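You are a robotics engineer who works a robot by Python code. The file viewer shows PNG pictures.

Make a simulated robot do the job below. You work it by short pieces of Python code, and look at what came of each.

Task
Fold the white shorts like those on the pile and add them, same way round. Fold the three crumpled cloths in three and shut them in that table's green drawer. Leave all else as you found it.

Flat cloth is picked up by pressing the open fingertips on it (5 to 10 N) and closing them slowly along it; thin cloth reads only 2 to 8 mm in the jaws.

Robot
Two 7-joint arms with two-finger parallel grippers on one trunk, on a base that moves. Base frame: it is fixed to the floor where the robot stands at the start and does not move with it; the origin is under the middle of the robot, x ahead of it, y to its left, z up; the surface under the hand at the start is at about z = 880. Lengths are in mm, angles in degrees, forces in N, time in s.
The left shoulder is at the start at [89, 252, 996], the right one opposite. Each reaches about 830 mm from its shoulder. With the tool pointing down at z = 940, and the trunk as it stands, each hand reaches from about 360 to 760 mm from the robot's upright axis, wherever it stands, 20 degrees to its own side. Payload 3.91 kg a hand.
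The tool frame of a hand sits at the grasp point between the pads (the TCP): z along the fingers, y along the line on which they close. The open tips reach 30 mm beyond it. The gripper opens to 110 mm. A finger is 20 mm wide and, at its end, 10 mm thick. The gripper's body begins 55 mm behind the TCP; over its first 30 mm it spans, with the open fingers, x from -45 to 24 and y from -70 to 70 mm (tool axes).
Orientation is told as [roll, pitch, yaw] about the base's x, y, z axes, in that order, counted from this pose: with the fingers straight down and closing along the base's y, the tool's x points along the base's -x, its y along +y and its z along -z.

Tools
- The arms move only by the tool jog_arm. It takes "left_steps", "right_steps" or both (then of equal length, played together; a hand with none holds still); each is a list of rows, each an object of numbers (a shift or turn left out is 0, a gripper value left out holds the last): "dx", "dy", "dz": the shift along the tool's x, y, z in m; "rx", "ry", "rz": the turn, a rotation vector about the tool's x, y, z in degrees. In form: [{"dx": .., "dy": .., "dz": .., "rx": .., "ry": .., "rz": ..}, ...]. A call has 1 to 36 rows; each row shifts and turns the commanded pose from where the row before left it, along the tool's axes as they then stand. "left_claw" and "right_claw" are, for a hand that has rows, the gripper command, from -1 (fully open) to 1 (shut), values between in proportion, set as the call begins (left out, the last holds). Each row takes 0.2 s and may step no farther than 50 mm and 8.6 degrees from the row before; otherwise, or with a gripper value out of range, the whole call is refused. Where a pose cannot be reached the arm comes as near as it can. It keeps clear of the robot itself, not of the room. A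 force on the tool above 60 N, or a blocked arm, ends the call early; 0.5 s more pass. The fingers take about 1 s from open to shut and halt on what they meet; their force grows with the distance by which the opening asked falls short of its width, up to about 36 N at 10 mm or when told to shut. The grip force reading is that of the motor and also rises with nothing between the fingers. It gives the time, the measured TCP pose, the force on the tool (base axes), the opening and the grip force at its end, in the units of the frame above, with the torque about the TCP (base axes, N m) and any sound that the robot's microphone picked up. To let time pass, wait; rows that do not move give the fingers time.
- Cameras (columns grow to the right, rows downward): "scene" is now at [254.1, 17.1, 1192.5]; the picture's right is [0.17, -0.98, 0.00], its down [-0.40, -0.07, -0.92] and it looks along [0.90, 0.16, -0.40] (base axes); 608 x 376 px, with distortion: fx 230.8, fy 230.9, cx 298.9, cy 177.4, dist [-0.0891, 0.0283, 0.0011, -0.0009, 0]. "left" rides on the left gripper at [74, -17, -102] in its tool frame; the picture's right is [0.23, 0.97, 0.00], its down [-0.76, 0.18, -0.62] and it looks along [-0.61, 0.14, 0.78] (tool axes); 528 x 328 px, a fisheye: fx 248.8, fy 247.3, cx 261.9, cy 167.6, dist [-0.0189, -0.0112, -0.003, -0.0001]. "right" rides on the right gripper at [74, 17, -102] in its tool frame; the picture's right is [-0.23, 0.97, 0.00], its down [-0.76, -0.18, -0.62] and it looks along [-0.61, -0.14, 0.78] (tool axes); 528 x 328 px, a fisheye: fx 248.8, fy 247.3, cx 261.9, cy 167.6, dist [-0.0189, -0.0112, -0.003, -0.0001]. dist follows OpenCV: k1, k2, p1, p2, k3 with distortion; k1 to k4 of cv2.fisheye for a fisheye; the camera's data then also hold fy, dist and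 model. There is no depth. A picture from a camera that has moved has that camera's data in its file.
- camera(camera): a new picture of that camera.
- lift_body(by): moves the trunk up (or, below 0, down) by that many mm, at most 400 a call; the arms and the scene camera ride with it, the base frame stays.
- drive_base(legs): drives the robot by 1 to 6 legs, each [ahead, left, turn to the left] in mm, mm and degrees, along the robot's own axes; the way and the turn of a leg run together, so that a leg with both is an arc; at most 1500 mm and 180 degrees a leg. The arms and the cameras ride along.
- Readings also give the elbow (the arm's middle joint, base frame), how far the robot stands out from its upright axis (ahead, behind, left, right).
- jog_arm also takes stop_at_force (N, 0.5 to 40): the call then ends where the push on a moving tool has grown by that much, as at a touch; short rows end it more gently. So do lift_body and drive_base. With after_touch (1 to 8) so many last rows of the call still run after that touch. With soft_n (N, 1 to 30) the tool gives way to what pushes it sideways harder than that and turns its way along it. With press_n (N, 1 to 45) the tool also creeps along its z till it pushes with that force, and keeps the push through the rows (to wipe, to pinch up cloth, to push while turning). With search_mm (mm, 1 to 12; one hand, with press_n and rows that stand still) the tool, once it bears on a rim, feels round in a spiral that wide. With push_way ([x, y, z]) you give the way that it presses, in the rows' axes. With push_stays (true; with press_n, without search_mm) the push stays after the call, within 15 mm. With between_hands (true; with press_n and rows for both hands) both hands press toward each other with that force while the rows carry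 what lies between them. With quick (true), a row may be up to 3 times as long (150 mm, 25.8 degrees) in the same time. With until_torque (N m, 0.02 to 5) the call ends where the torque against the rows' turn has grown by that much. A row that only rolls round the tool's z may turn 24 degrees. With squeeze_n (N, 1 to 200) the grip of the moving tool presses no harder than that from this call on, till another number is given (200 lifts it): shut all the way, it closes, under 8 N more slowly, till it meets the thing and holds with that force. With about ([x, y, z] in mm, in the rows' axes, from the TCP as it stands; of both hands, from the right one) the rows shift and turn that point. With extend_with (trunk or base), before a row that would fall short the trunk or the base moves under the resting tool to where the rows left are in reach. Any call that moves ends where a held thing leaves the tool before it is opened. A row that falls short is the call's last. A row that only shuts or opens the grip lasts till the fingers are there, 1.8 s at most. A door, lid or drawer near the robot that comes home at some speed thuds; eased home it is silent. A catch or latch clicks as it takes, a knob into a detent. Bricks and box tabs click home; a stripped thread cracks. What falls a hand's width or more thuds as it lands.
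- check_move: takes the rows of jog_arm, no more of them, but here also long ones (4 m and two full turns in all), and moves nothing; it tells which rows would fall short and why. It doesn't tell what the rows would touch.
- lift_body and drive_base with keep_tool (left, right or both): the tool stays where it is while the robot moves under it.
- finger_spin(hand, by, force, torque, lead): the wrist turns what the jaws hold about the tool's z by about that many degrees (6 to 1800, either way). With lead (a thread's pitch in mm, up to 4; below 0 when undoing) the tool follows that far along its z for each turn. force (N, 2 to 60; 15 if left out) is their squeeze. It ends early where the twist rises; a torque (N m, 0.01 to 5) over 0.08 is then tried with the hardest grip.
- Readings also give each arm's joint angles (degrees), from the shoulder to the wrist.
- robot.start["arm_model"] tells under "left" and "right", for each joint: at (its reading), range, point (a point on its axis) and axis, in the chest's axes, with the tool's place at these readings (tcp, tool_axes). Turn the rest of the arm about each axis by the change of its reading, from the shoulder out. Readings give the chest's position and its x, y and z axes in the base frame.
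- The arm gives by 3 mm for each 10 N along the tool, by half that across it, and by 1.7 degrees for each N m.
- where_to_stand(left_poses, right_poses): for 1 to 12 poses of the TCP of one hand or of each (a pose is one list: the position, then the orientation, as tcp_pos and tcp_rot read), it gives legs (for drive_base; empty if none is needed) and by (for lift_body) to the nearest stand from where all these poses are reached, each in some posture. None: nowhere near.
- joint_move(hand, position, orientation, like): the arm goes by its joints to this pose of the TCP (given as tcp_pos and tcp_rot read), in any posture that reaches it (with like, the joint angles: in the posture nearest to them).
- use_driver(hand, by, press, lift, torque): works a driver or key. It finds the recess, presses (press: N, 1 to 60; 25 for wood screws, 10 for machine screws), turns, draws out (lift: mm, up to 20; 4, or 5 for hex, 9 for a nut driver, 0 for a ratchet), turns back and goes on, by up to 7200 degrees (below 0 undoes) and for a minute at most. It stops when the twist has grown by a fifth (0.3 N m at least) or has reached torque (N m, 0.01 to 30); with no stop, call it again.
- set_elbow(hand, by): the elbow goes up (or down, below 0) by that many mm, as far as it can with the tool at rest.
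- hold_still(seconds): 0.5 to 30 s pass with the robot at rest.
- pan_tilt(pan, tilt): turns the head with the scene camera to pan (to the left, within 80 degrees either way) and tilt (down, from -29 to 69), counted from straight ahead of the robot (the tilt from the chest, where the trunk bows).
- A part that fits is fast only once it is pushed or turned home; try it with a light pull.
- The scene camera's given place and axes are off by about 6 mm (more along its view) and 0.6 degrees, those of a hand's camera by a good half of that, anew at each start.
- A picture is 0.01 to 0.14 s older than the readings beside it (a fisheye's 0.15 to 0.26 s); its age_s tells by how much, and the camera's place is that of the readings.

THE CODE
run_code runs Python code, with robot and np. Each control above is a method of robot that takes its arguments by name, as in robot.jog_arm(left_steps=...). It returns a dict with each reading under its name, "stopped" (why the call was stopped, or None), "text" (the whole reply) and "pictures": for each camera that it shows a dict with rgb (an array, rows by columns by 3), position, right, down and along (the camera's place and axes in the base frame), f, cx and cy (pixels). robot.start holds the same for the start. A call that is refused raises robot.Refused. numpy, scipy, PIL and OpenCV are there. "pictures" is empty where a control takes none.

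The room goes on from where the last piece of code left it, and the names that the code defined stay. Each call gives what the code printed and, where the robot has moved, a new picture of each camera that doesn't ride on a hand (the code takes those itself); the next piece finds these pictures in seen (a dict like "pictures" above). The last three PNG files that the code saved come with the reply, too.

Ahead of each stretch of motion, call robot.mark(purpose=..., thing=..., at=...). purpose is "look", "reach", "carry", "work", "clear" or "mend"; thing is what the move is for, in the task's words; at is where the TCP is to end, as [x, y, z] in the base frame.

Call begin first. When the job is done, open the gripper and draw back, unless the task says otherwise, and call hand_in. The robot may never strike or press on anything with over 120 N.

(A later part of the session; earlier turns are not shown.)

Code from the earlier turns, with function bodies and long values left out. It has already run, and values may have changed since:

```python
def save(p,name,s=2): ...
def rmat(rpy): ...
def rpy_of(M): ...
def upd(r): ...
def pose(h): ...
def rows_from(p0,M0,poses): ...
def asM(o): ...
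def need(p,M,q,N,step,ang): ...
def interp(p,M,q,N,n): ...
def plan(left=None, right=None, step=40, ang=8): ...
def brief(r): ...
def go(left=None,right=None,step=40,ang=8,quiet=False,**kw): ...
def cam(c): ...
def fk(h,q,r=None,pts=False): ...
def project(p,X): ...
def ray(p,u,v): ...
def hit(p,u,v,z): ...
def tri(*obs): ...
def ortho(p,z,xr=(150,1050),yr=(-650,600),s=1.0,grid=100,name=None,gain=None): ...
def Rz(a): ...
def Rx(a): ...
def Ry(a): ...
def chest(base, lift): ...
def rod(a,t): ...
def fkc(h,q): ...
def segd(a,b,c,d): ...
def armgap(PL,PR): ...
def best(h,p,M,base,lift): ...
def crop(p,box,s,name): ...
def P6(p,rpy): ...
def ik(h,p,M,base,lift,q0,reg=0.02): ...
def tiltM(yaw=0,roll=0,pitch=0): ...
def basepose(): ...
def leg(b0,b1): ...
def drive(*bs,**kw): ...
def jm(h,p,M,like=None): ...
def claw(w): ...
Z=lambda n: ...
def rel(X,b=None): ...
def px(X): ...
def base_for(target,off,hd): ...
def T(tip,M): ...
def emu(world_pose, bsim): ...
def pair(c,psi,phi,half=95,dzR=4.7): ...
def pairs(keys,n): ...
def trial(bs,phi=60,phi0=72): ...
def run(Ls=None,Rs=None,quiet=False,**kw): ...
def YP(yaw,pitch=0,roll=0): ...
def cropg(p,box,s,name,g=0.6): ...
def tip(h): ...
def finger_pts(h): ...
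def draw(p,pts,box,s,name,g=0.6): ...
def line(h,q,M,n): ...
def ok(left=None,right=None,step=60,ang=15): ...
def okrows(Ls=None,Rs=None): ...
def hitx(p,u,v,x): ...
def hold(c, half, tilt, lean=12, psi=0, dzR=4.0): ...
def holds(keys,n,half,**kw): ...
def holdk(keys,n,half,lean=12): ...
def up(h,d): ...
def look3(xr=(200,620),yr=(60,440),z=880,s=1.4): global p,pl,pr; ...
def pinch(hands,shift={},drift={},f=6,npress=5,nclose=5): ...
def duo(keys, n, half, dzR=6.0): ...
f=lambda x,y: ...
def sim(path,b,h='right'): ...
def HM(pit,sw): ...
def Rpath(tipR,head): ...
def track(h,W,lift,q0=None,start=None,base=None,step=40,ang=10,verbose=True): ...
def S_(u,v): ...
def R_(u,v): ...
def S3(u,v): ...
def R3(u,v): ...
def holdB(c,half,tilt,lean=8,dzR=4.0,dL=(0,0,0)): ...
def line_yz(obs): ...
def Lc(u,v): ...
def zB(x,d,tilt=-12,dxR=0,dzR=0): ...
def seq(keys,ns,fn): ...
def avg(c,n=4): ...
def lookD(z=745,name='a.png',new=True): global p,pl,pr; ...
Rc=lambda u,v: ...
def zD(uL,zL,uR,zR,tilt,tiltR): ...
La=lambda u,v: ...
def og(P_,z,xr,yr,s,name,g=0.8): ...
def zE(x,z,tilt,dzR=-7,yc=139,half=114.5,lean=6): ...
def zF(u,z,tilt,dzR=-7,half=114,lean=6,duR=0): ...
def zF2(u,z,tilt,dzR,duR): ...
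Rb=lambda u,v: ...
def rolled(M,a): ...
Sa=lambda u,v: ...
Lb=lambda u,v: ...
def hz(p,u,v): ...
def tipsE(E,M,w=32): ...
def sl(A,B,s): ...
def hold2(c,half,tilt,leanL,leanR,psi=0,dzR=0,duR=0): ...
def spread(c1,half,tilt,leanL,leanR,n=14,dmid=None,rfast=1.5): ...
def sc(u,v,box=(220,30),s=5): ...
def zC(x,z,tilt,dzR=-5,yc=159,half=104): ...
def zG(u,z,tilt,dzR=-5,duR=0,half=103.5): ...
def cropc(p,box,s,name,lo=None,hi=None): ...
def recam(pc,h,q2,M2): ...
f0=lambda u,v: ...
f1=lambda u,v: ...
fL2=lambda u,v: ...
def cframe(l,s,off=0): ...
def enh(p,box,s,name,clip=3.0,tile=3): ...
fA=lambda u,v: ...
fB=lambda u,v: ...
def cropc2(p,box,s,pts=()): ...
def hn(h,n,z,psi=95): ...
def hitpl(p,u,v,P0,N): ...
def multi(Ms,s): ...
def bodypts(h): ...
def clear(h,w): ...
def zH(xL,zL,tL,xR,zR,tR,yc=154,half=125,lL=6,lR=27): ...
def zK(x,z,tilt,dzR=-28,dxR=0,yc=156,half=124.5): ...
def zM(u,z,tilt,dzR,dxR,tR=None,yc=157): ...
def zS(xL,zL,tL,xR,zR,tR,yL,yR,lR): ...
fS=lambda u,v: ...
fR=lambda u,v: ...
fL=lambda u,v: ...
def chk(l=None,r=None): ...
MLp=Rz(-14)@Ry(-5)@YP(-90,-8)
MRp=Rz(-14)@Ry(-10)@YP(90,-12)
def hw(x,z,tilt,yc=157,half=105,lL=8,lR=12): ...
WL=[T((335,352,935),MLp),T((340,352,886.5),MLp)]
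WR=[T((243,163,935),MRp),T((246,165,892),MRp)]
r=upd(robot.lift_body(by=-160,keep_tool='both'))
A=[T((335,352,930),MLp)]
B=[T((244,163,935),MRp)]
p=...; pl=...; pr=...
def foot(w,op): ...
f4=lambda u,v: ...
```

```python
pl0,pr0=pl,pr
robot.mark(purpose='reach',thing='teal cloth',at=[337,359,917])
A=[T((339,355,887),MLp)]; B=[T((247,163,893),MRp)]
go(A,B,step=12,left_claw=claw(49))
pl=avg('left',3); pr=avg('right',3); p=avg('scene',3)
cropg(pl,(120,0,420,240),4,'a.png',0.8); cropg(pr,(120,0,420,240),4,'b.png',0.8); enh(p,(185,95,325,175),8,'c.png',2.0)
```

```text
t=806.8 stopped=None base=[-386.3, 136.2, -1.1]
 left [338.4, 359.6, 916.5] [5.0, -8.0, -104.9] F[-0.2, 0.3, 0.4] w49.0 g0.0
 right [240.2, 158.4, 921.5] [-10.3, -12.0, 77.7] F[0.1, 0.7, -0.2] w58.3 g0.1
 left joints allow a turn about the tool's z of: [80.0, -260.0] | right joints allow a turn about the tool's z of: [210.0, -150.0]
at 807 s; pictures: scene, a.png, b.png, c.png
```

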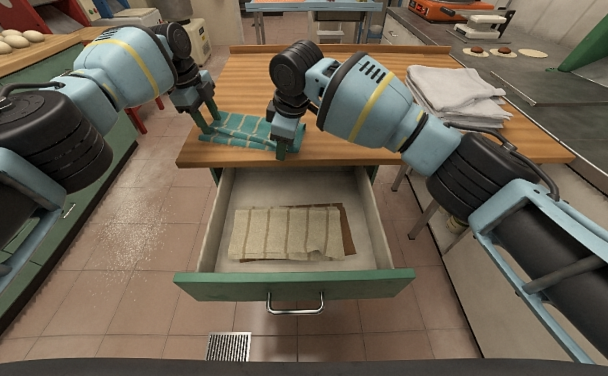

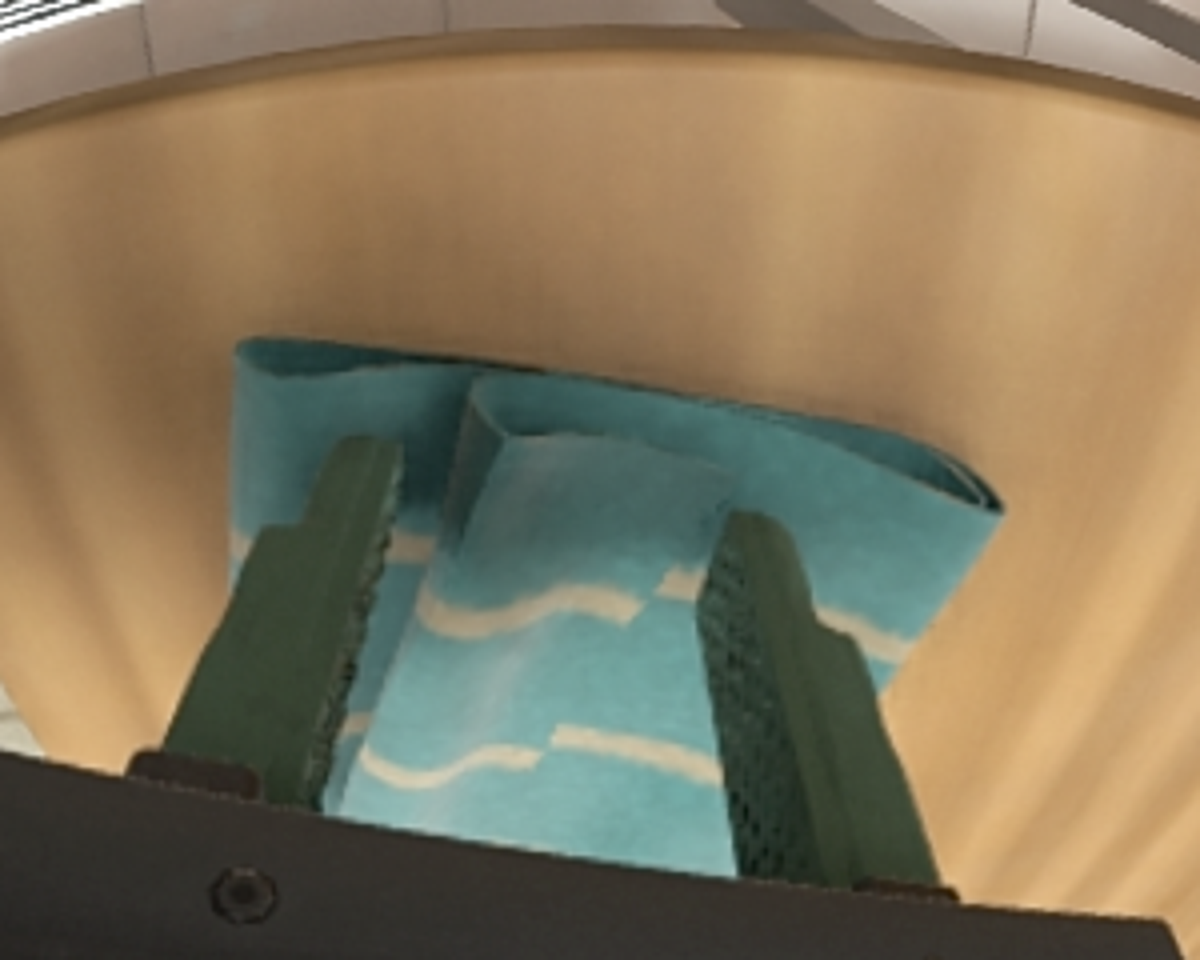

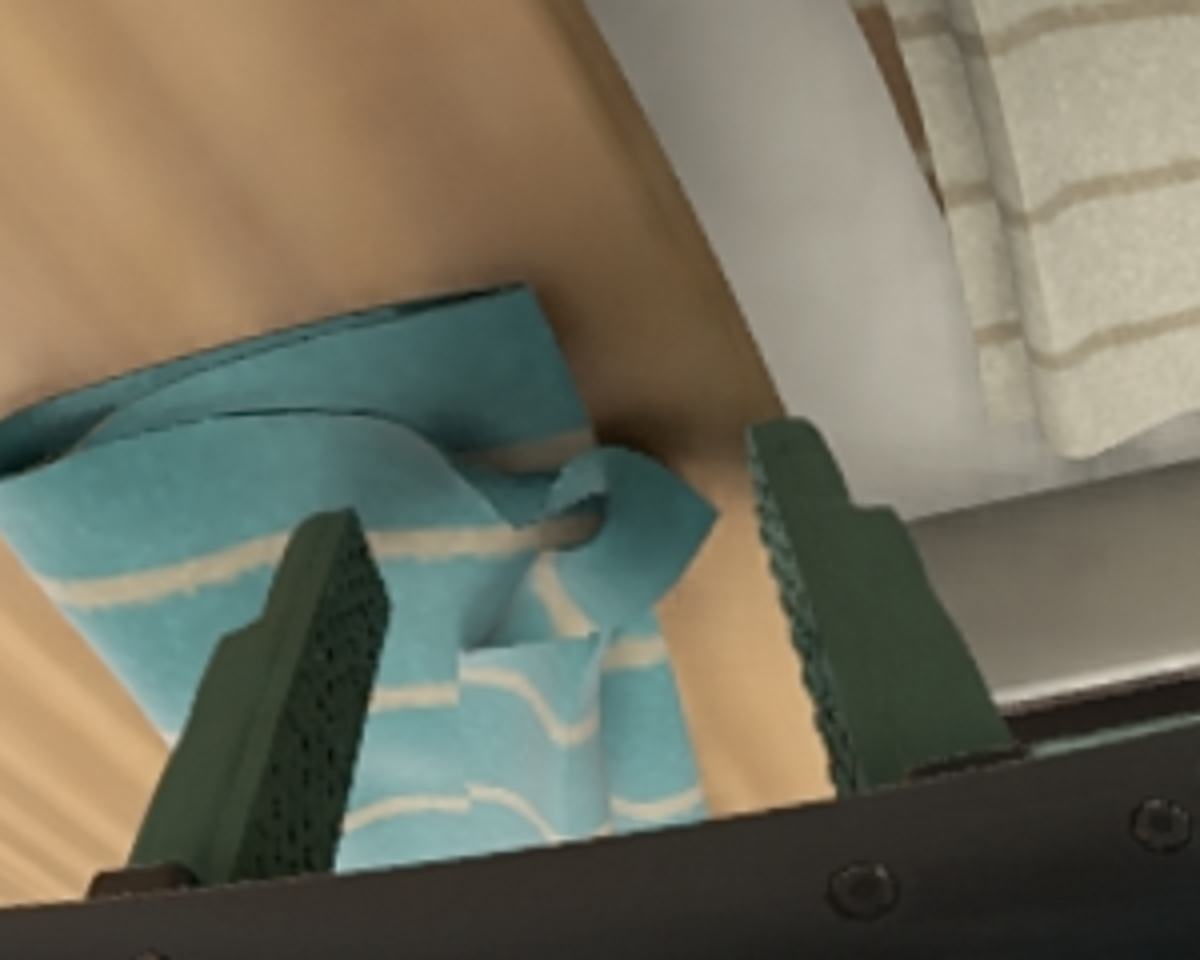

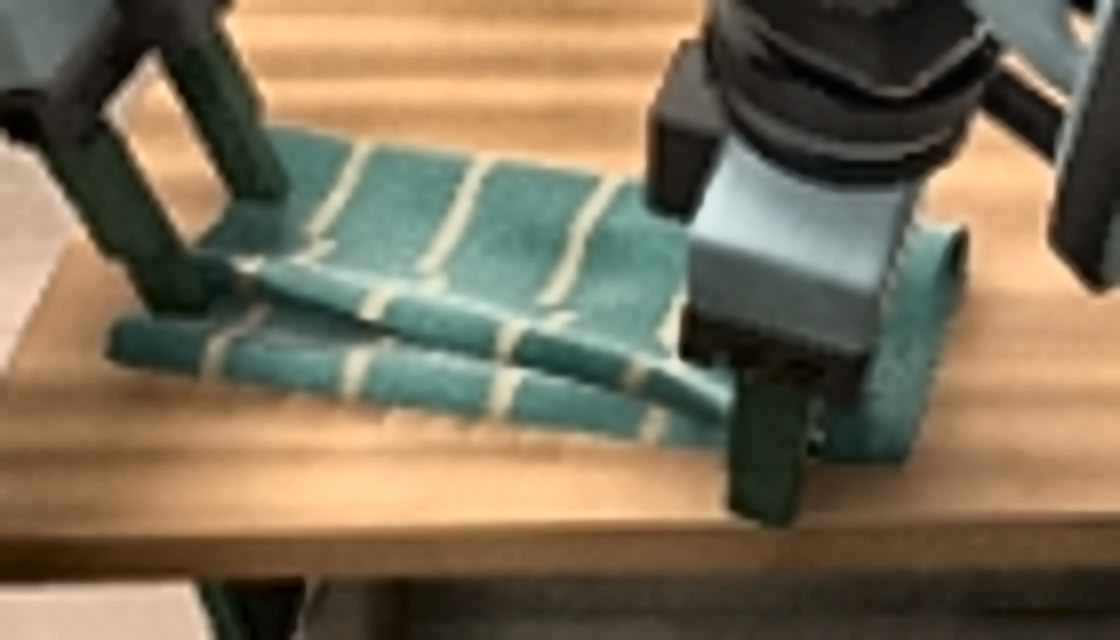

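```python
for nm,a_,b_ in [('nearfoldL',(320,215),(240,345)),('crestend',(542,282),(510,435)),('corner',(732,335),(735,475)),('s1front',(462,435),(420,600)),('s1edge',(650,465),(635,620)),('s1top',(672,432),(665,585))]:
    X,e=tri((pl0,*f4(*a_)),(pl,*f4(*b_))); print(nm,X.round(1),e)
for nm,a_,b_ in [('tip',(710,360),(718,515)),('crest',(615,310),(605,448)),('hem',(488,505),(460,652)),('nearfoldR',(555,178),(527,285)),('s5near',(665,508),(667,650)),('s6near',(603,310),(592,440)),('s5top',(480,556),(458,692)),('notch',(545,378),(515,527))]:
    X,e=tri((pr0,*f4(*a_)),(pr,*f4(*b_))); print(nm,X.round(1),e)
print(tip('left'),tip('right'))
```

```text
nearfoldL [294.6 386.6 879.4] [np.float64(0.3), np.float64(0.3)]
crestend [332.8 374.7 890.9] [np.float64(0.3), np.float64(0.3)]
corner [369.1 354.8 875.3] [np.float64(0.9), np.float64(0.9)]
s1front [316.4 342.  888.1] [np.float64(0.4), np.float64(0.4)]
s1edge [352.8 327.3 880.6] [np.float64(1.1), np.float64(1.1)]
s1top [357.6 334.7 879.6] [np.float64(0.7), np.float64(0.7)]
tip [223.4 164.6 898. ] [np.float64(0.1), np.float64(0.1)]
crest [236.9 153.5 889.8] [np.float64(0.0), np.float64(0.0)]
hem [281.3 185.3 892.2] [np.float64(0.1), np.float64(0.1)]
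nearfoldR [237.  128.2 882.3] [np.float64(0.1), np.float64(0.1)]
s5near [250.7 207.  882.8] [np.float64(0.0), np.float64(0.0)]
s6near [241.4 156.4 882.5] [np.float64(0.1), np.float64(0.1)]
s5top [296.9 205.5 883.3] [np.float64(0.0), np.float64(0.0)]
notch [253.3 158.6 895.7] [np.float64(0.4), np.float64(0.4)]
[339.857263   354.908229   886.90500601] [246.74826994 163.25325936 892.62845632]
at 807 s; pictures: none, as the robot has not moved
```

```python
A=[T((338,355,884),MLp)]*5; B=[T((247,163,892),MRp),T((247,163,890),MRp)]+[T((247,163,888),MRp)]*3
r=run(A,B,left_claw=1,right_claw=1,squeeze_n=200)
pl=avg('left',2); pr=avg('right',2); p=avg('scene',3)
cropg(pl,(120,0,420,240),4,'a.png',0.8); cropg(pr,(120,0,420,240),4,'b.png',0.8); enh(p,(185,95,325,175),8,'c.png',2.0)
```

```text
t=808.1 stopped=None base=[-386.3, 136.2, -1.1]
 left [335.9, 360.4, 914.0] [5.0, -7.9, -104.3] F[-0.2, -0.1, 0.4] w2.3 g35.9
 right [240.5, 157.8, 918.5] [-10.7, -11.7, 78.4] F[0.7, 0.0, 2.6] w3.0 g15.1
 left joints allow a turn about the tool's z of: [80.0, -260.0] | right joints allow a turn about the tool's z of: [210.0, -150.0]
at 808 s; pictures: scene, a.png, b.png, c.png
```

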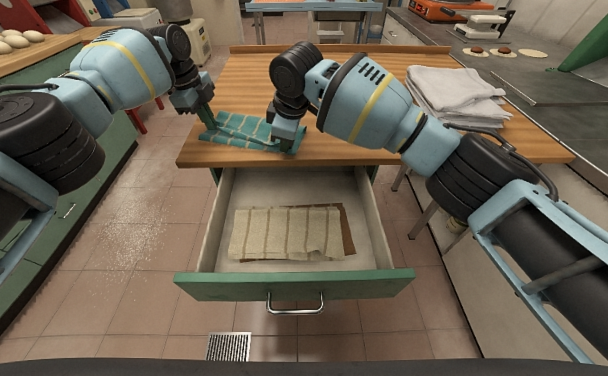

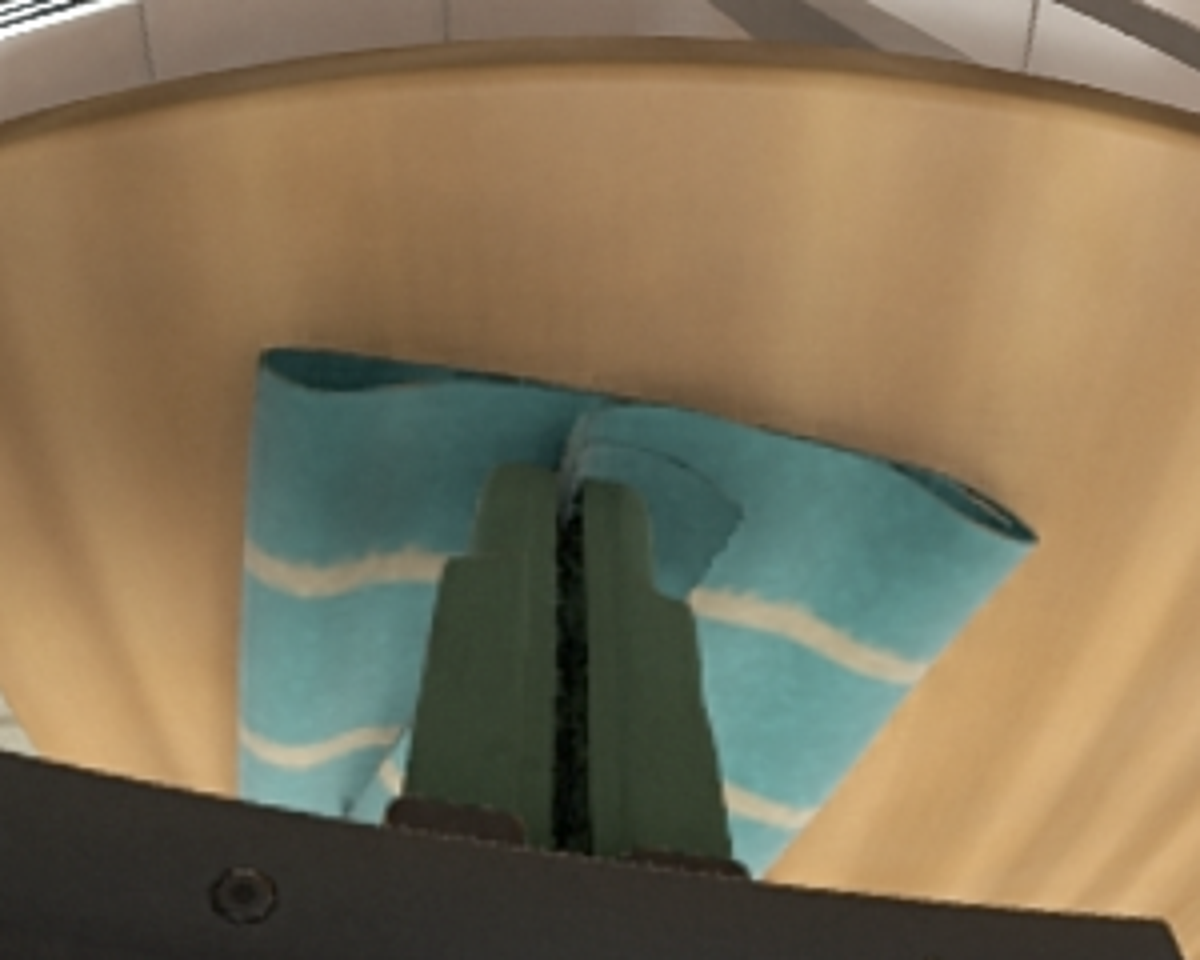

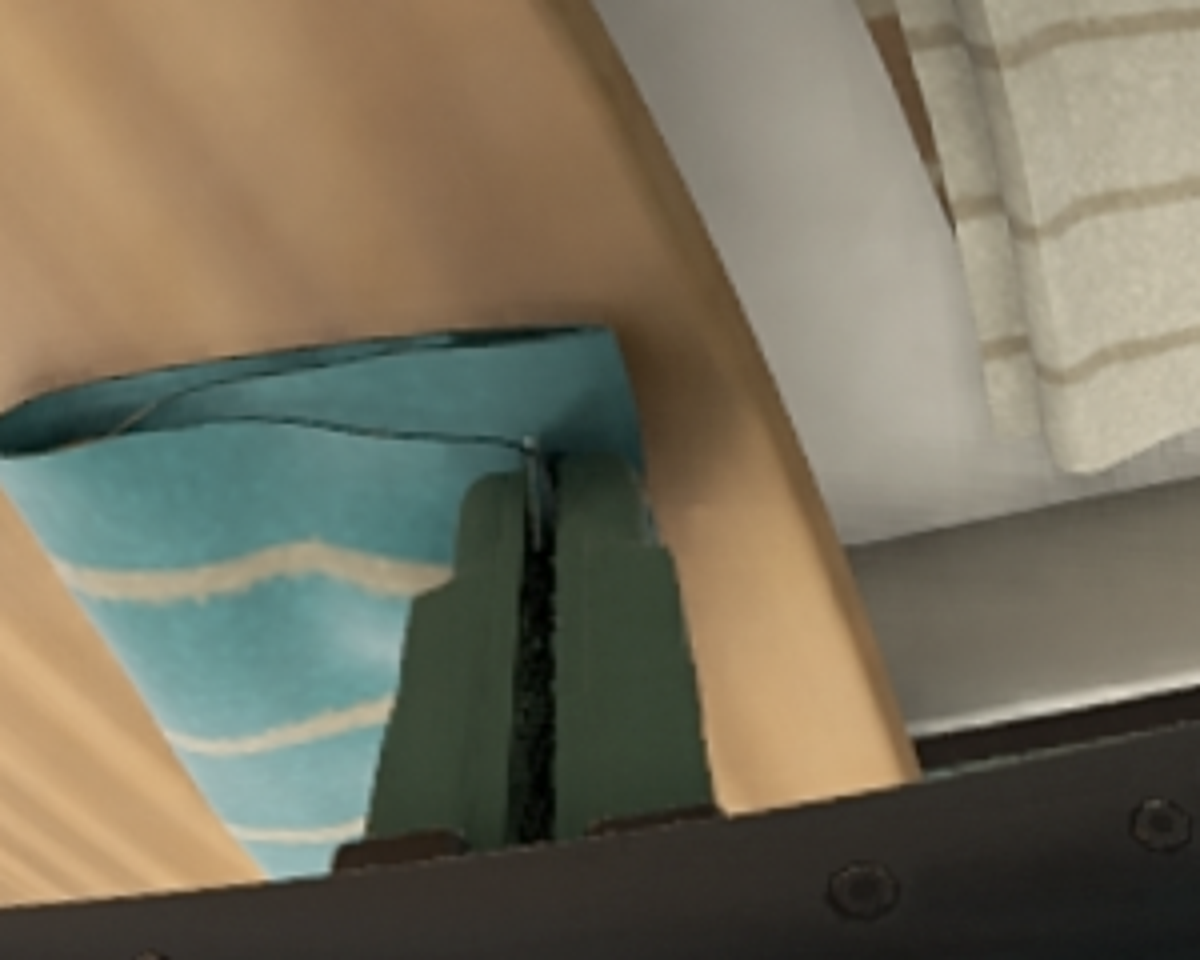

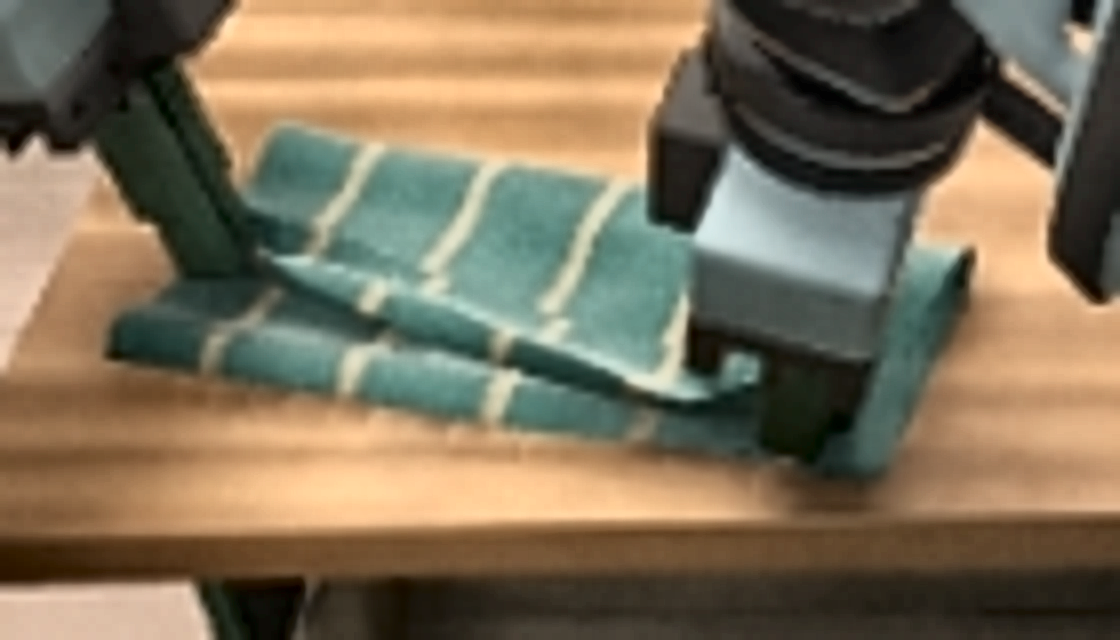

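```python
robot.mark(purpose='work',thing='teal cloth',at=[330,355,1010])
A=[T((342,354,900),MLp),T((338,352,980),Rz(-12)@Ry(-10)@YP(-90,-8))]
B=[T((254,161,904),MRp),T((275,149,982),Rz(-12)@Ry(-12)@YP(90,-12))]
if ok(A,B): go(A,B,step=16)
print(np.linalg.norm(tip('left')-tip('right')))
pl=avg('left',2); pr=avg('right',2); p=avg('scene',3)
cropg(pl,(100,0,440,240),3,'a.png',0.8); cropg(pr,(100,0,440,240),3,'b.png',0.8); enh(p,(175,55,335,175),7,'c.png',2.0)
```

```text
t=810.1 stopped=None base=[-386.3, 136.3, -1.1]
 left [332.8, 357.4, 1008.9] [10.0, -7.9, -103.5] F[-0.2, 0.0, 0.1] w2.3 g35.8
 right [268.1, 144.8, 1009.4] [-12.0, -11.9, 80.5] F[0.0, 0.2, -0.3] w3.0 g15.7
 left joints allow a turn about the tool's z of: [80.0, -260.0] | right joints allow a turn about the tool's z of: [210.0, -140.0]
211.68116639390308
at 810 s; pictures: scene, a.png, b.png, c.png
```

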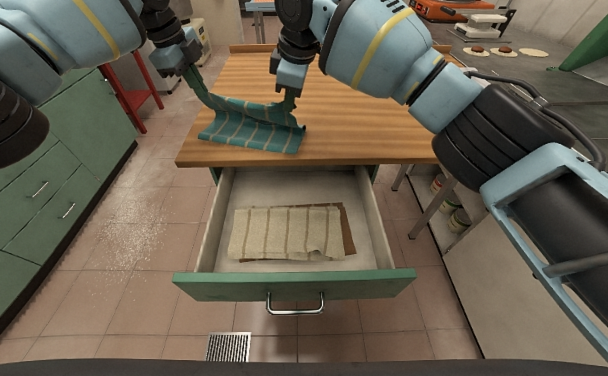

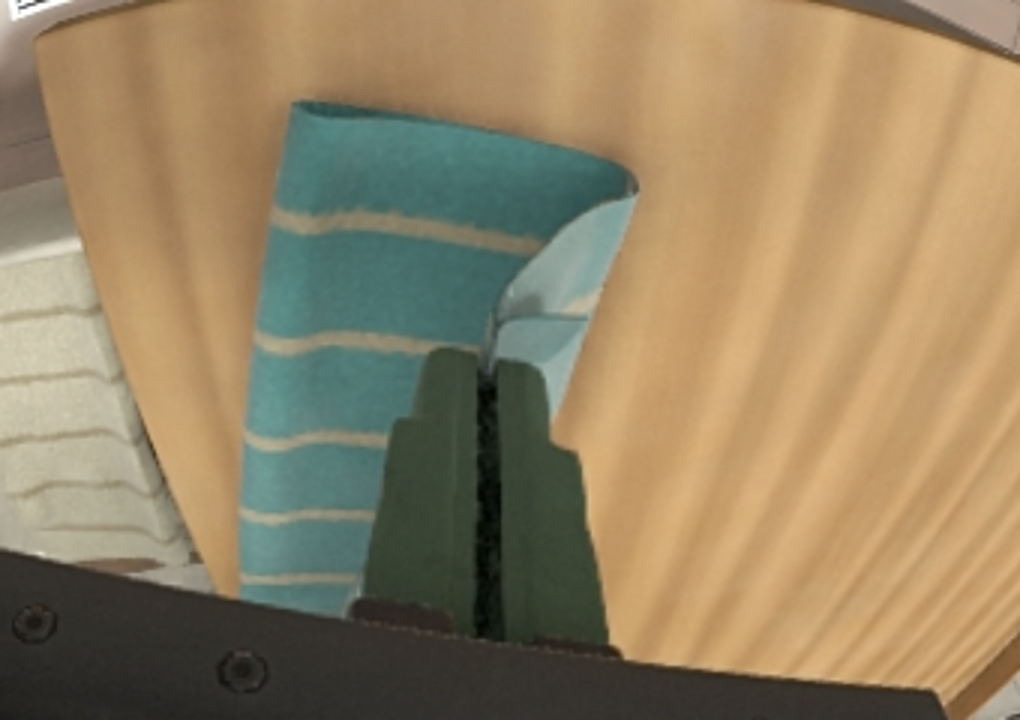

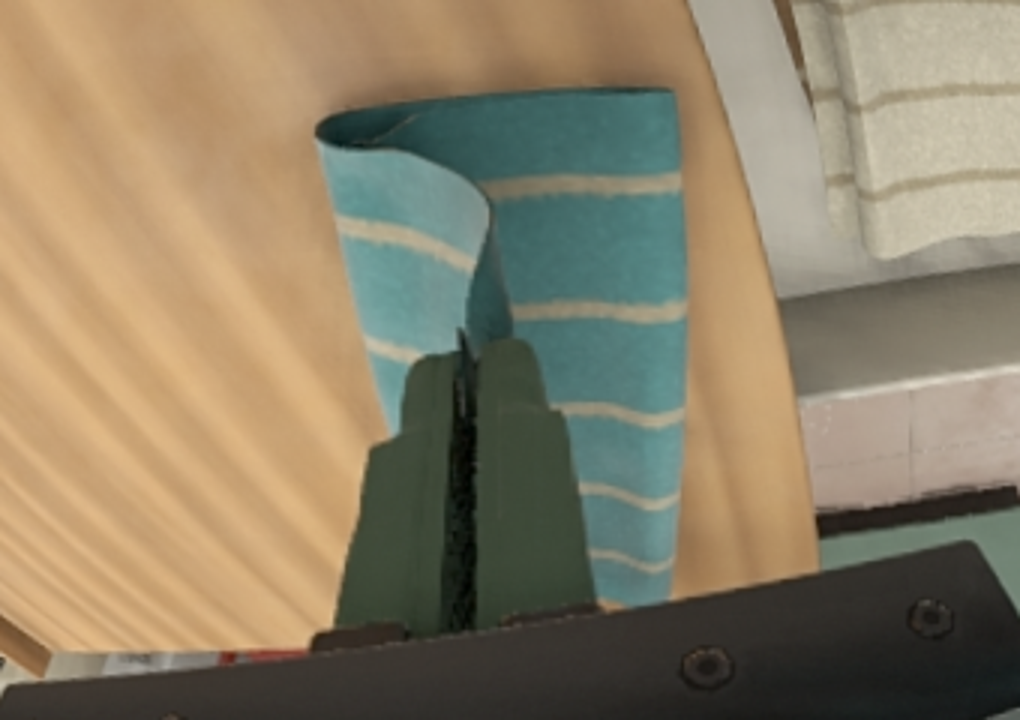

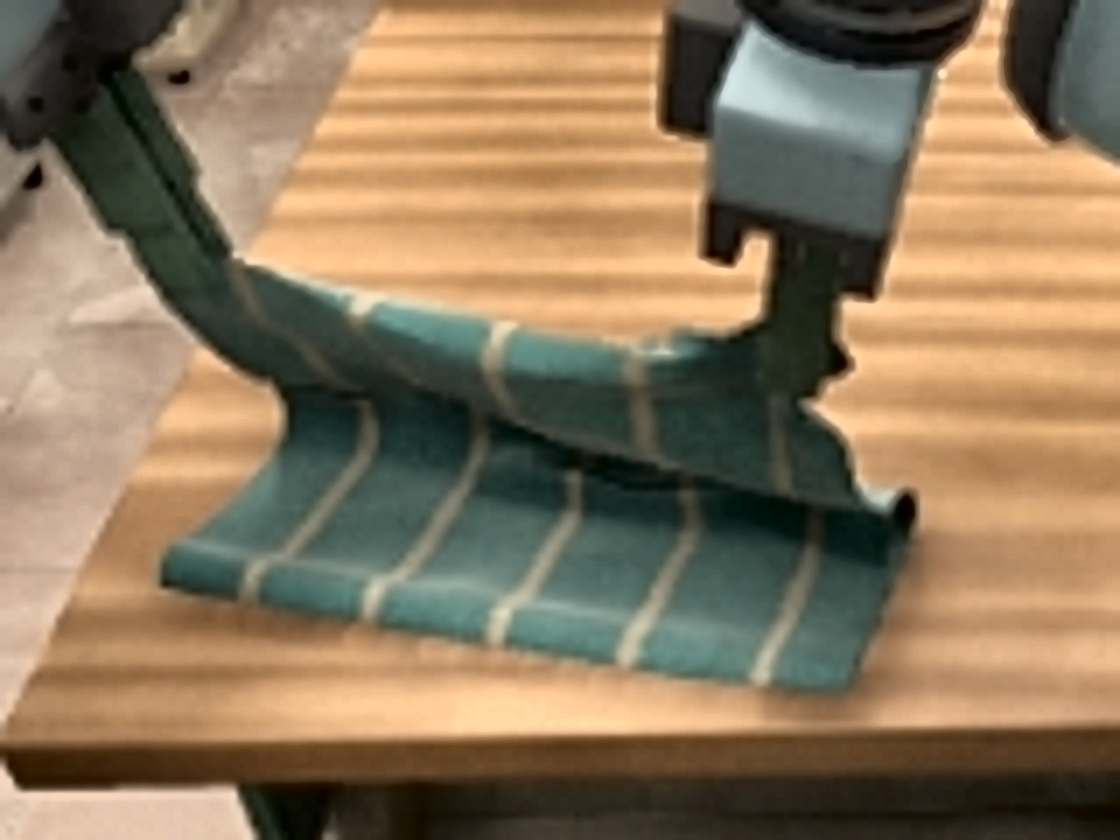

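```python
def hw2(x,yc,z,tilt,psi,half=106.5,dzR=0): return hold2((x,yc,z),half,tilt,8,12,psi=psi,dzR=dzR)
ks=[(305,245,1100,-20,-13),(280,225,1200,-32,-9),(245,190,1250,-38,-4),(198,160,1215,-35,0)]
W=[hw2(*k) for k in ks]; A=[w[0] for w in W]; B=[w[1] for w in W]
robot.mark(purpose='carry',thing='teal cloth',at=list(A[-1][0].round()))
if ok(A,B): go(A,B,step=22)
print(np.linalg.norm(tip('left')-tip('right')))
pl=avg('left',2); pr=avg('right',2); p=avg('scene',3)
cropg(pl,(60,0,470,260),2,'a.png',0.8); cropg(pr,(60,0,470,260),2,'b.png',0.8); enh(p,(170,0,420,240),4,'c.png',2.0)
```

```text
t=815.3 stopped=None base=[-386.3, 136.2, -1.1]
 left [179.8, 269.7, 1239.1] [35.6, -6.6, -94.9] F[-0.1, -0.3, -0.5] w2.3 g36.2
 right [182.1, 47.9, 1239.2] [-35.4, -9.6, 96.8] F[0.5, 0.2, -0.6] w2.9 g15.1
 left joints allow a turn about the tool's z of: [130.0, -200.0] | right joints allow a turn about the tool's z of: [210.0, -140.0]
211.41653305334074
at 816 s; pictures: scene, a.png, b.png, c.png
```

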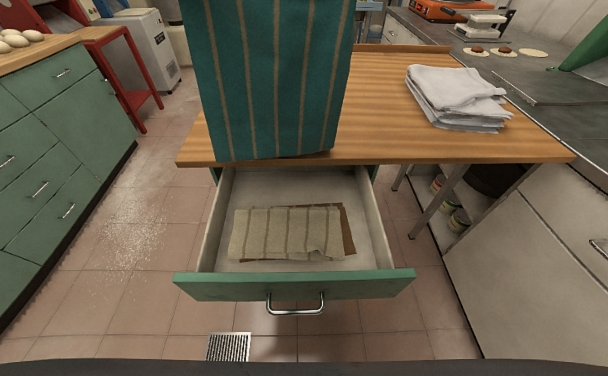

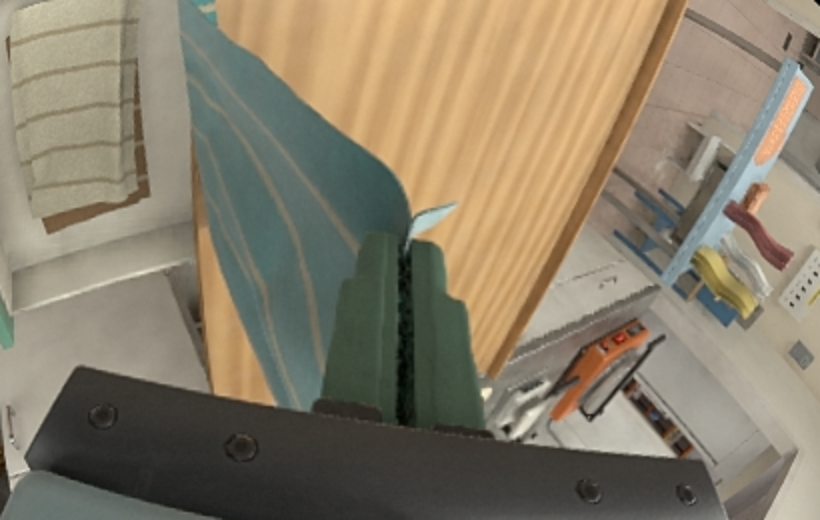

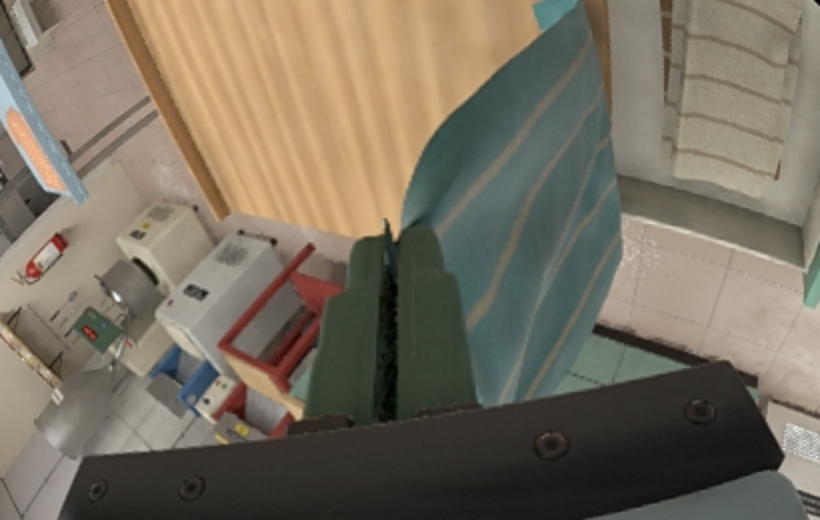

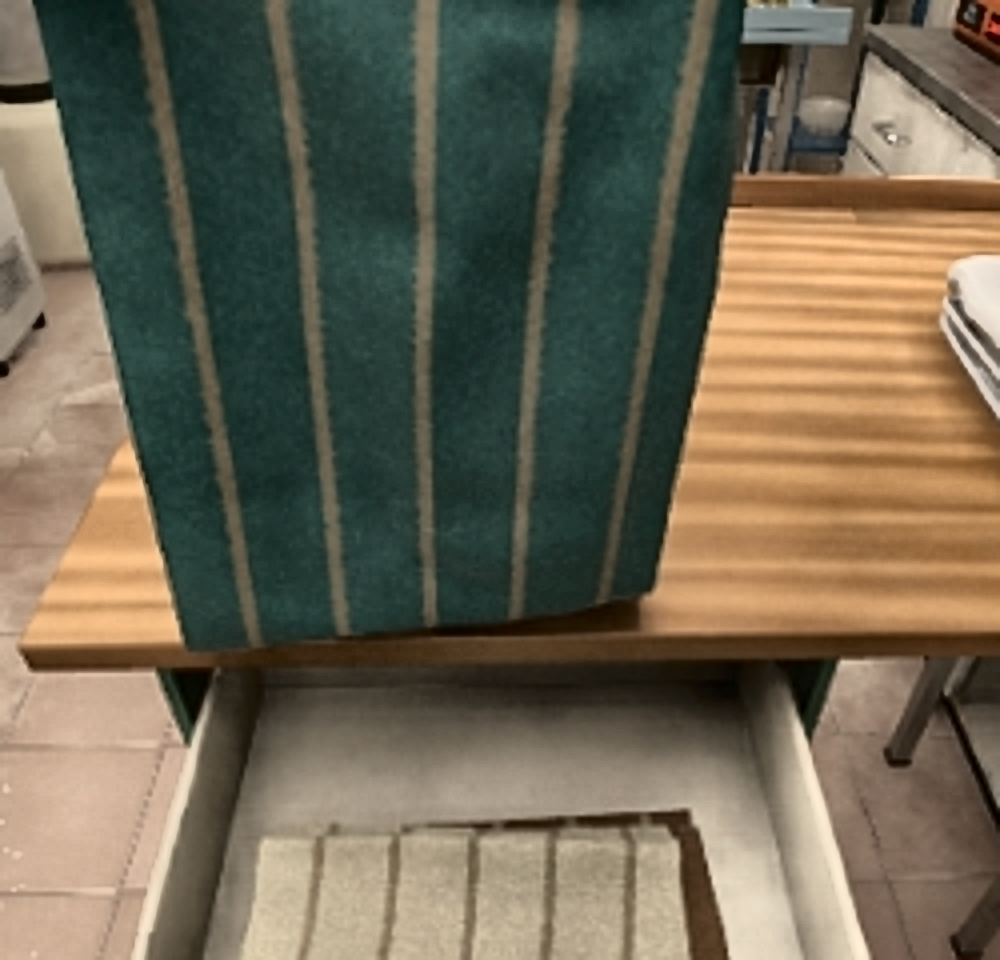

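```python
ks=[(130,158,1245,-33,0),(150,157,1210,-33,0),(180,157,1150,-35,0)]
W=[hw2(*k) for k in ks]; A=[w[0] for w in W]; B=[w[1] for w in W]
robot.mark(purpose='carry',thing='teal cloth',at=list(A[-1][0].round()))
if ok(A,B): go(A,B,step=16)
pl=avg('left',2); pr=avg('right',2); p=avg('scene',3)
cropg(pl,(60,0,470,260),2,'a.png',0.8); cropg(pr,(60,0,470,260),2,'b.png',0.8); enh(p,(170,0,420,240),4,'c.png',2.0)
```

```text
t=818.8 stopped=None base=[-386.3, 136.2, -1.1]
 left [163.1, 267.6, 1173.8] [35.1, -6.3, -94.6] F[0.0, -0.6, -0.3] w2.3 g36.1
 right [163.4, 44.4, 1174.2] [-35.5, -9.8, 97.0] F[0.3, 0.4, -0.9] w2.9 g15.0
 left joints allow a turn about the tool's z of: [140.0, -190.0] | right joints allow a turn about the tool's z of: [200.0, -140.0]
at 821 s; pictures: scene, a.png, b.png, c.png
```

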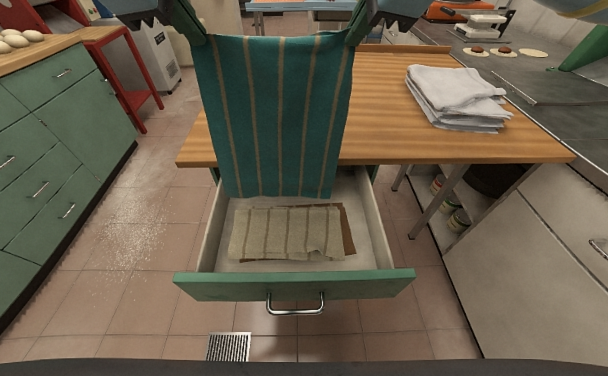

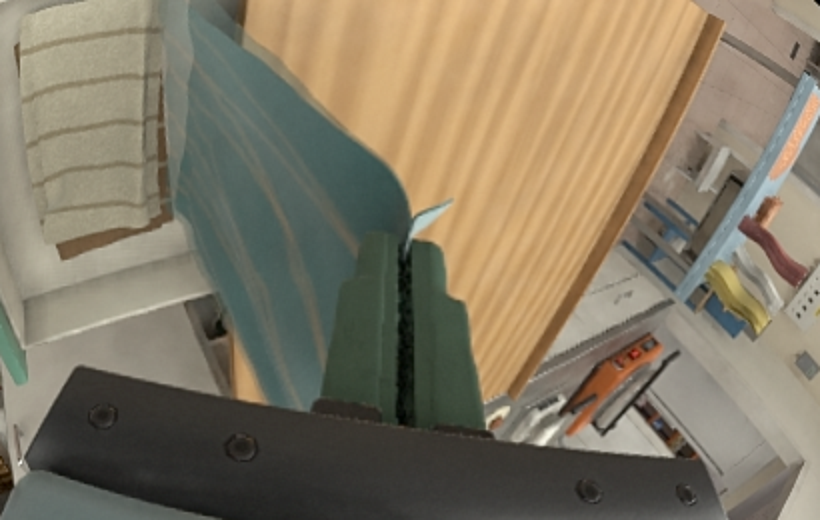

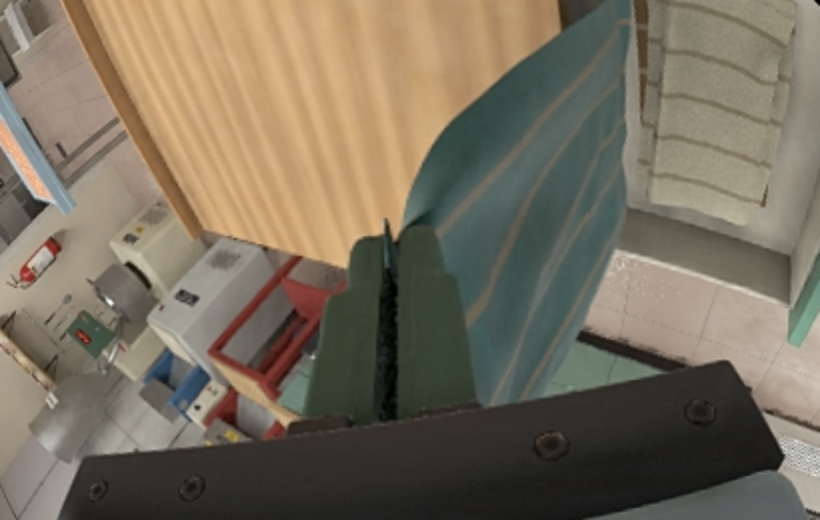

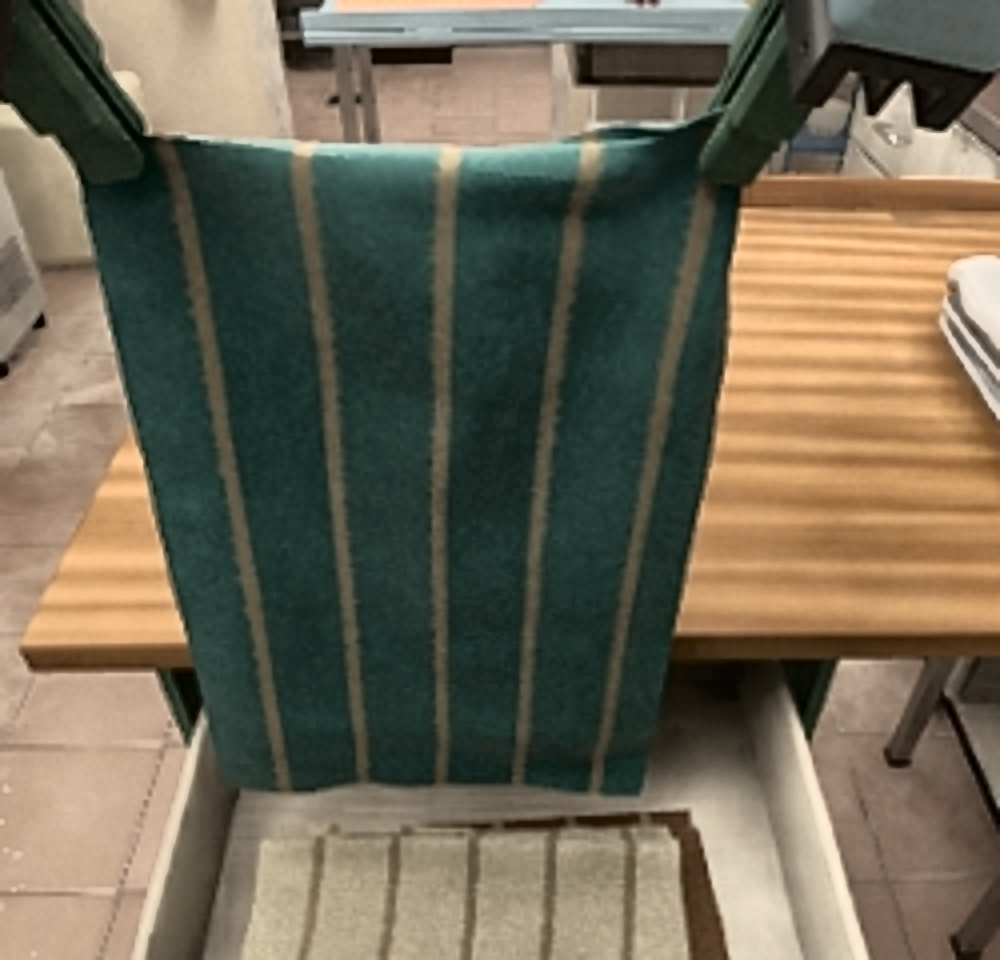

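```python
g4=lambda u,v:(170+u/4-.5,v/4-.5)
for nm,(u,v) in dict(BL=(225,788),BM=(440,786),BR=(642,794),TL=(85,182),TR=(742,185),edge=(420,638)).items():
    print(nm,[hitx(p,*g4(u,v),x).round(0) for x in (170,190,216)])
ks=[(260,154,1145,-40,0),(340,154,1135,-43,0)]
W=[hw2(*k) for k in ks]; A=[w[0] for w in W]; B=[w[1] for w in W]
robot.mark(purpose='carry',thing='teal cloth',at=list(A[-1][0].round()))
if ok(A,B): go(A,B,step=18)
pl=avg('left',2); pr=avg('right',2); p=avg('scene',3)
cropg(pl,(0,0,470,260),2,'a.png',0.8); cropg(pr,(60,0,528,260),2,'b.png',0.8); enh(p,(170,0,420,240),4,'c.png',2.0)
```

```text
BL [array([170., 305., 799.]), array([190., 315., 772.]), array([216., 328., 739.])]
BM [array([170., 173., 798.]), array([190., 175., 772.]), array([216., 178., 738.])]
BR [array([170.,  48., 787.]), array([190.,  43., 760.]), array([216.,  37., 725.])]
TL [array([ 170.,  275., 1142.]), array([ 190.,  283., 1136.]), array([ 216.,  294., 1128.])]
TR [array([ 170.,   47., 1138.]), array([ 190.,   42., 1132.]), array([ 216.,   36., 1124.])]
edge [array([170., 175., 922.]), array([190., 178., 903.]), array([216., 181., 878.])]
t=823.3 stopped=None base=[-386.3, 136.2, -1.1]
 left [319.8, 265.8, 1157.1] [43.5, -6.1, -95.4] F[-0.2, -0.7, -0.6] w2.3 g35.9
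 right [319.8, 41.6, 1155.9] [-43.6, -8.8, 98.4] F[-0.2, 0.1, -0.4] w3.0 g15.3
 left joints allow a turn about the tool's z of: [130.0, -220.0] | right joints allow a turn about the tool's z of: [250.0, -120.0]
at 824 s; pictures: scene, a.png, b.png, c.png
```

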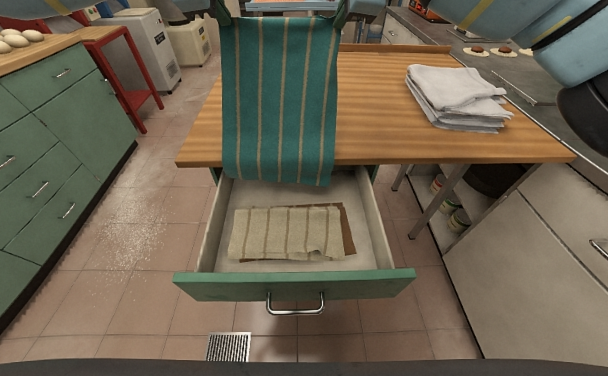

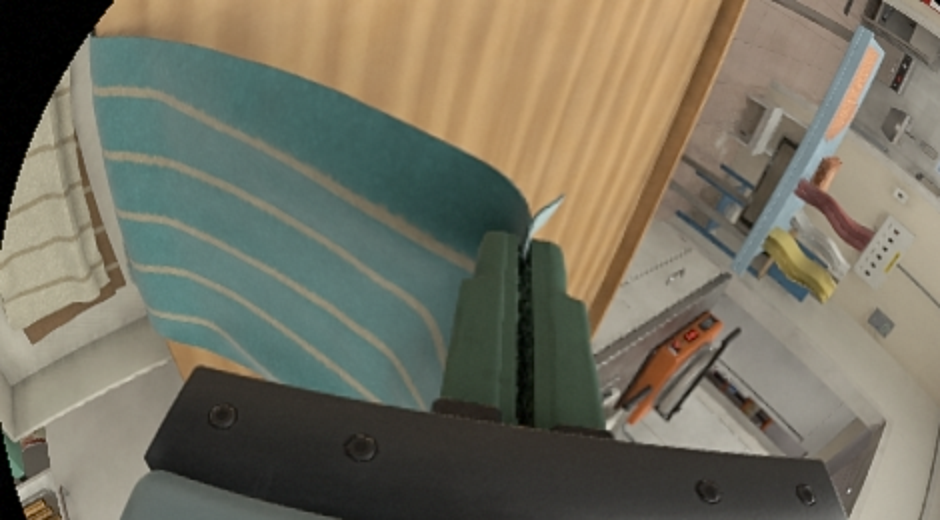

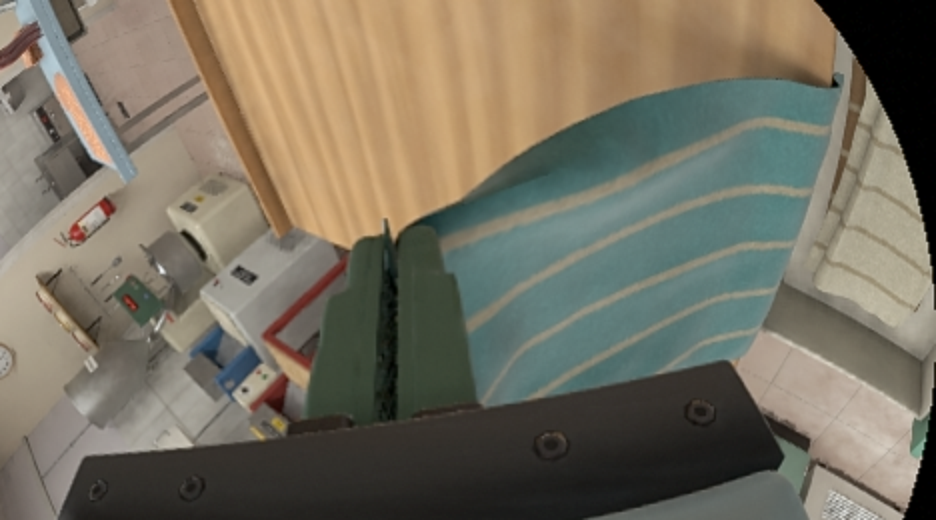

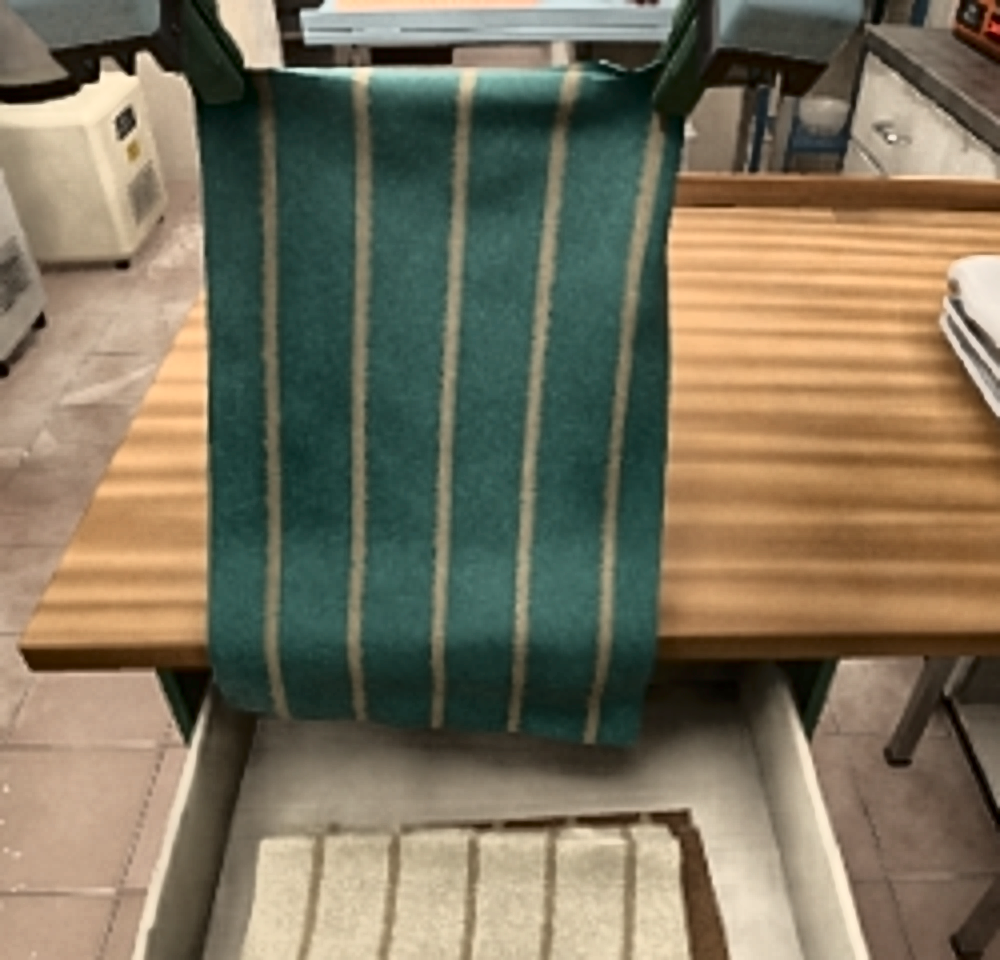

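```python
for nm,(u,v) in dict(BL=(232,706),s1=(285,717),BM=(437,727),BR=(637,746),eL=(208,640),eR=(660,636)).items():
    print(nm,[hitx(p,*g4(u,v),x).round(0) for x in (200,208,216)])
enh(p,(210,140,350,200),8,'a.png',2.0)
```

```text
BL [array([200., 296., 839.]), array([208., 300., 831.]), array([216., 303., 822.])]
s1 [array([200., 266., 829.]), array([208., 269., 820.]), array([216., 272., 811.])]
BM [array([200., 174., 818.]), array([208., 175., 809.]), array([216., 176., 799.])]
BR [array([200.,  49., 797.]), array([208.,  47., 787.]), array([216.,  46., 778.])]
eL [array([200., 297., 894.]), array([208., 301., 886.]), array([216., 304., 879.])]
eR [array([200.,  45., 892.]), array([208.,  44., 885.]), array([216.,  42., 877.])]
at 824 s; pictures: a.png
```

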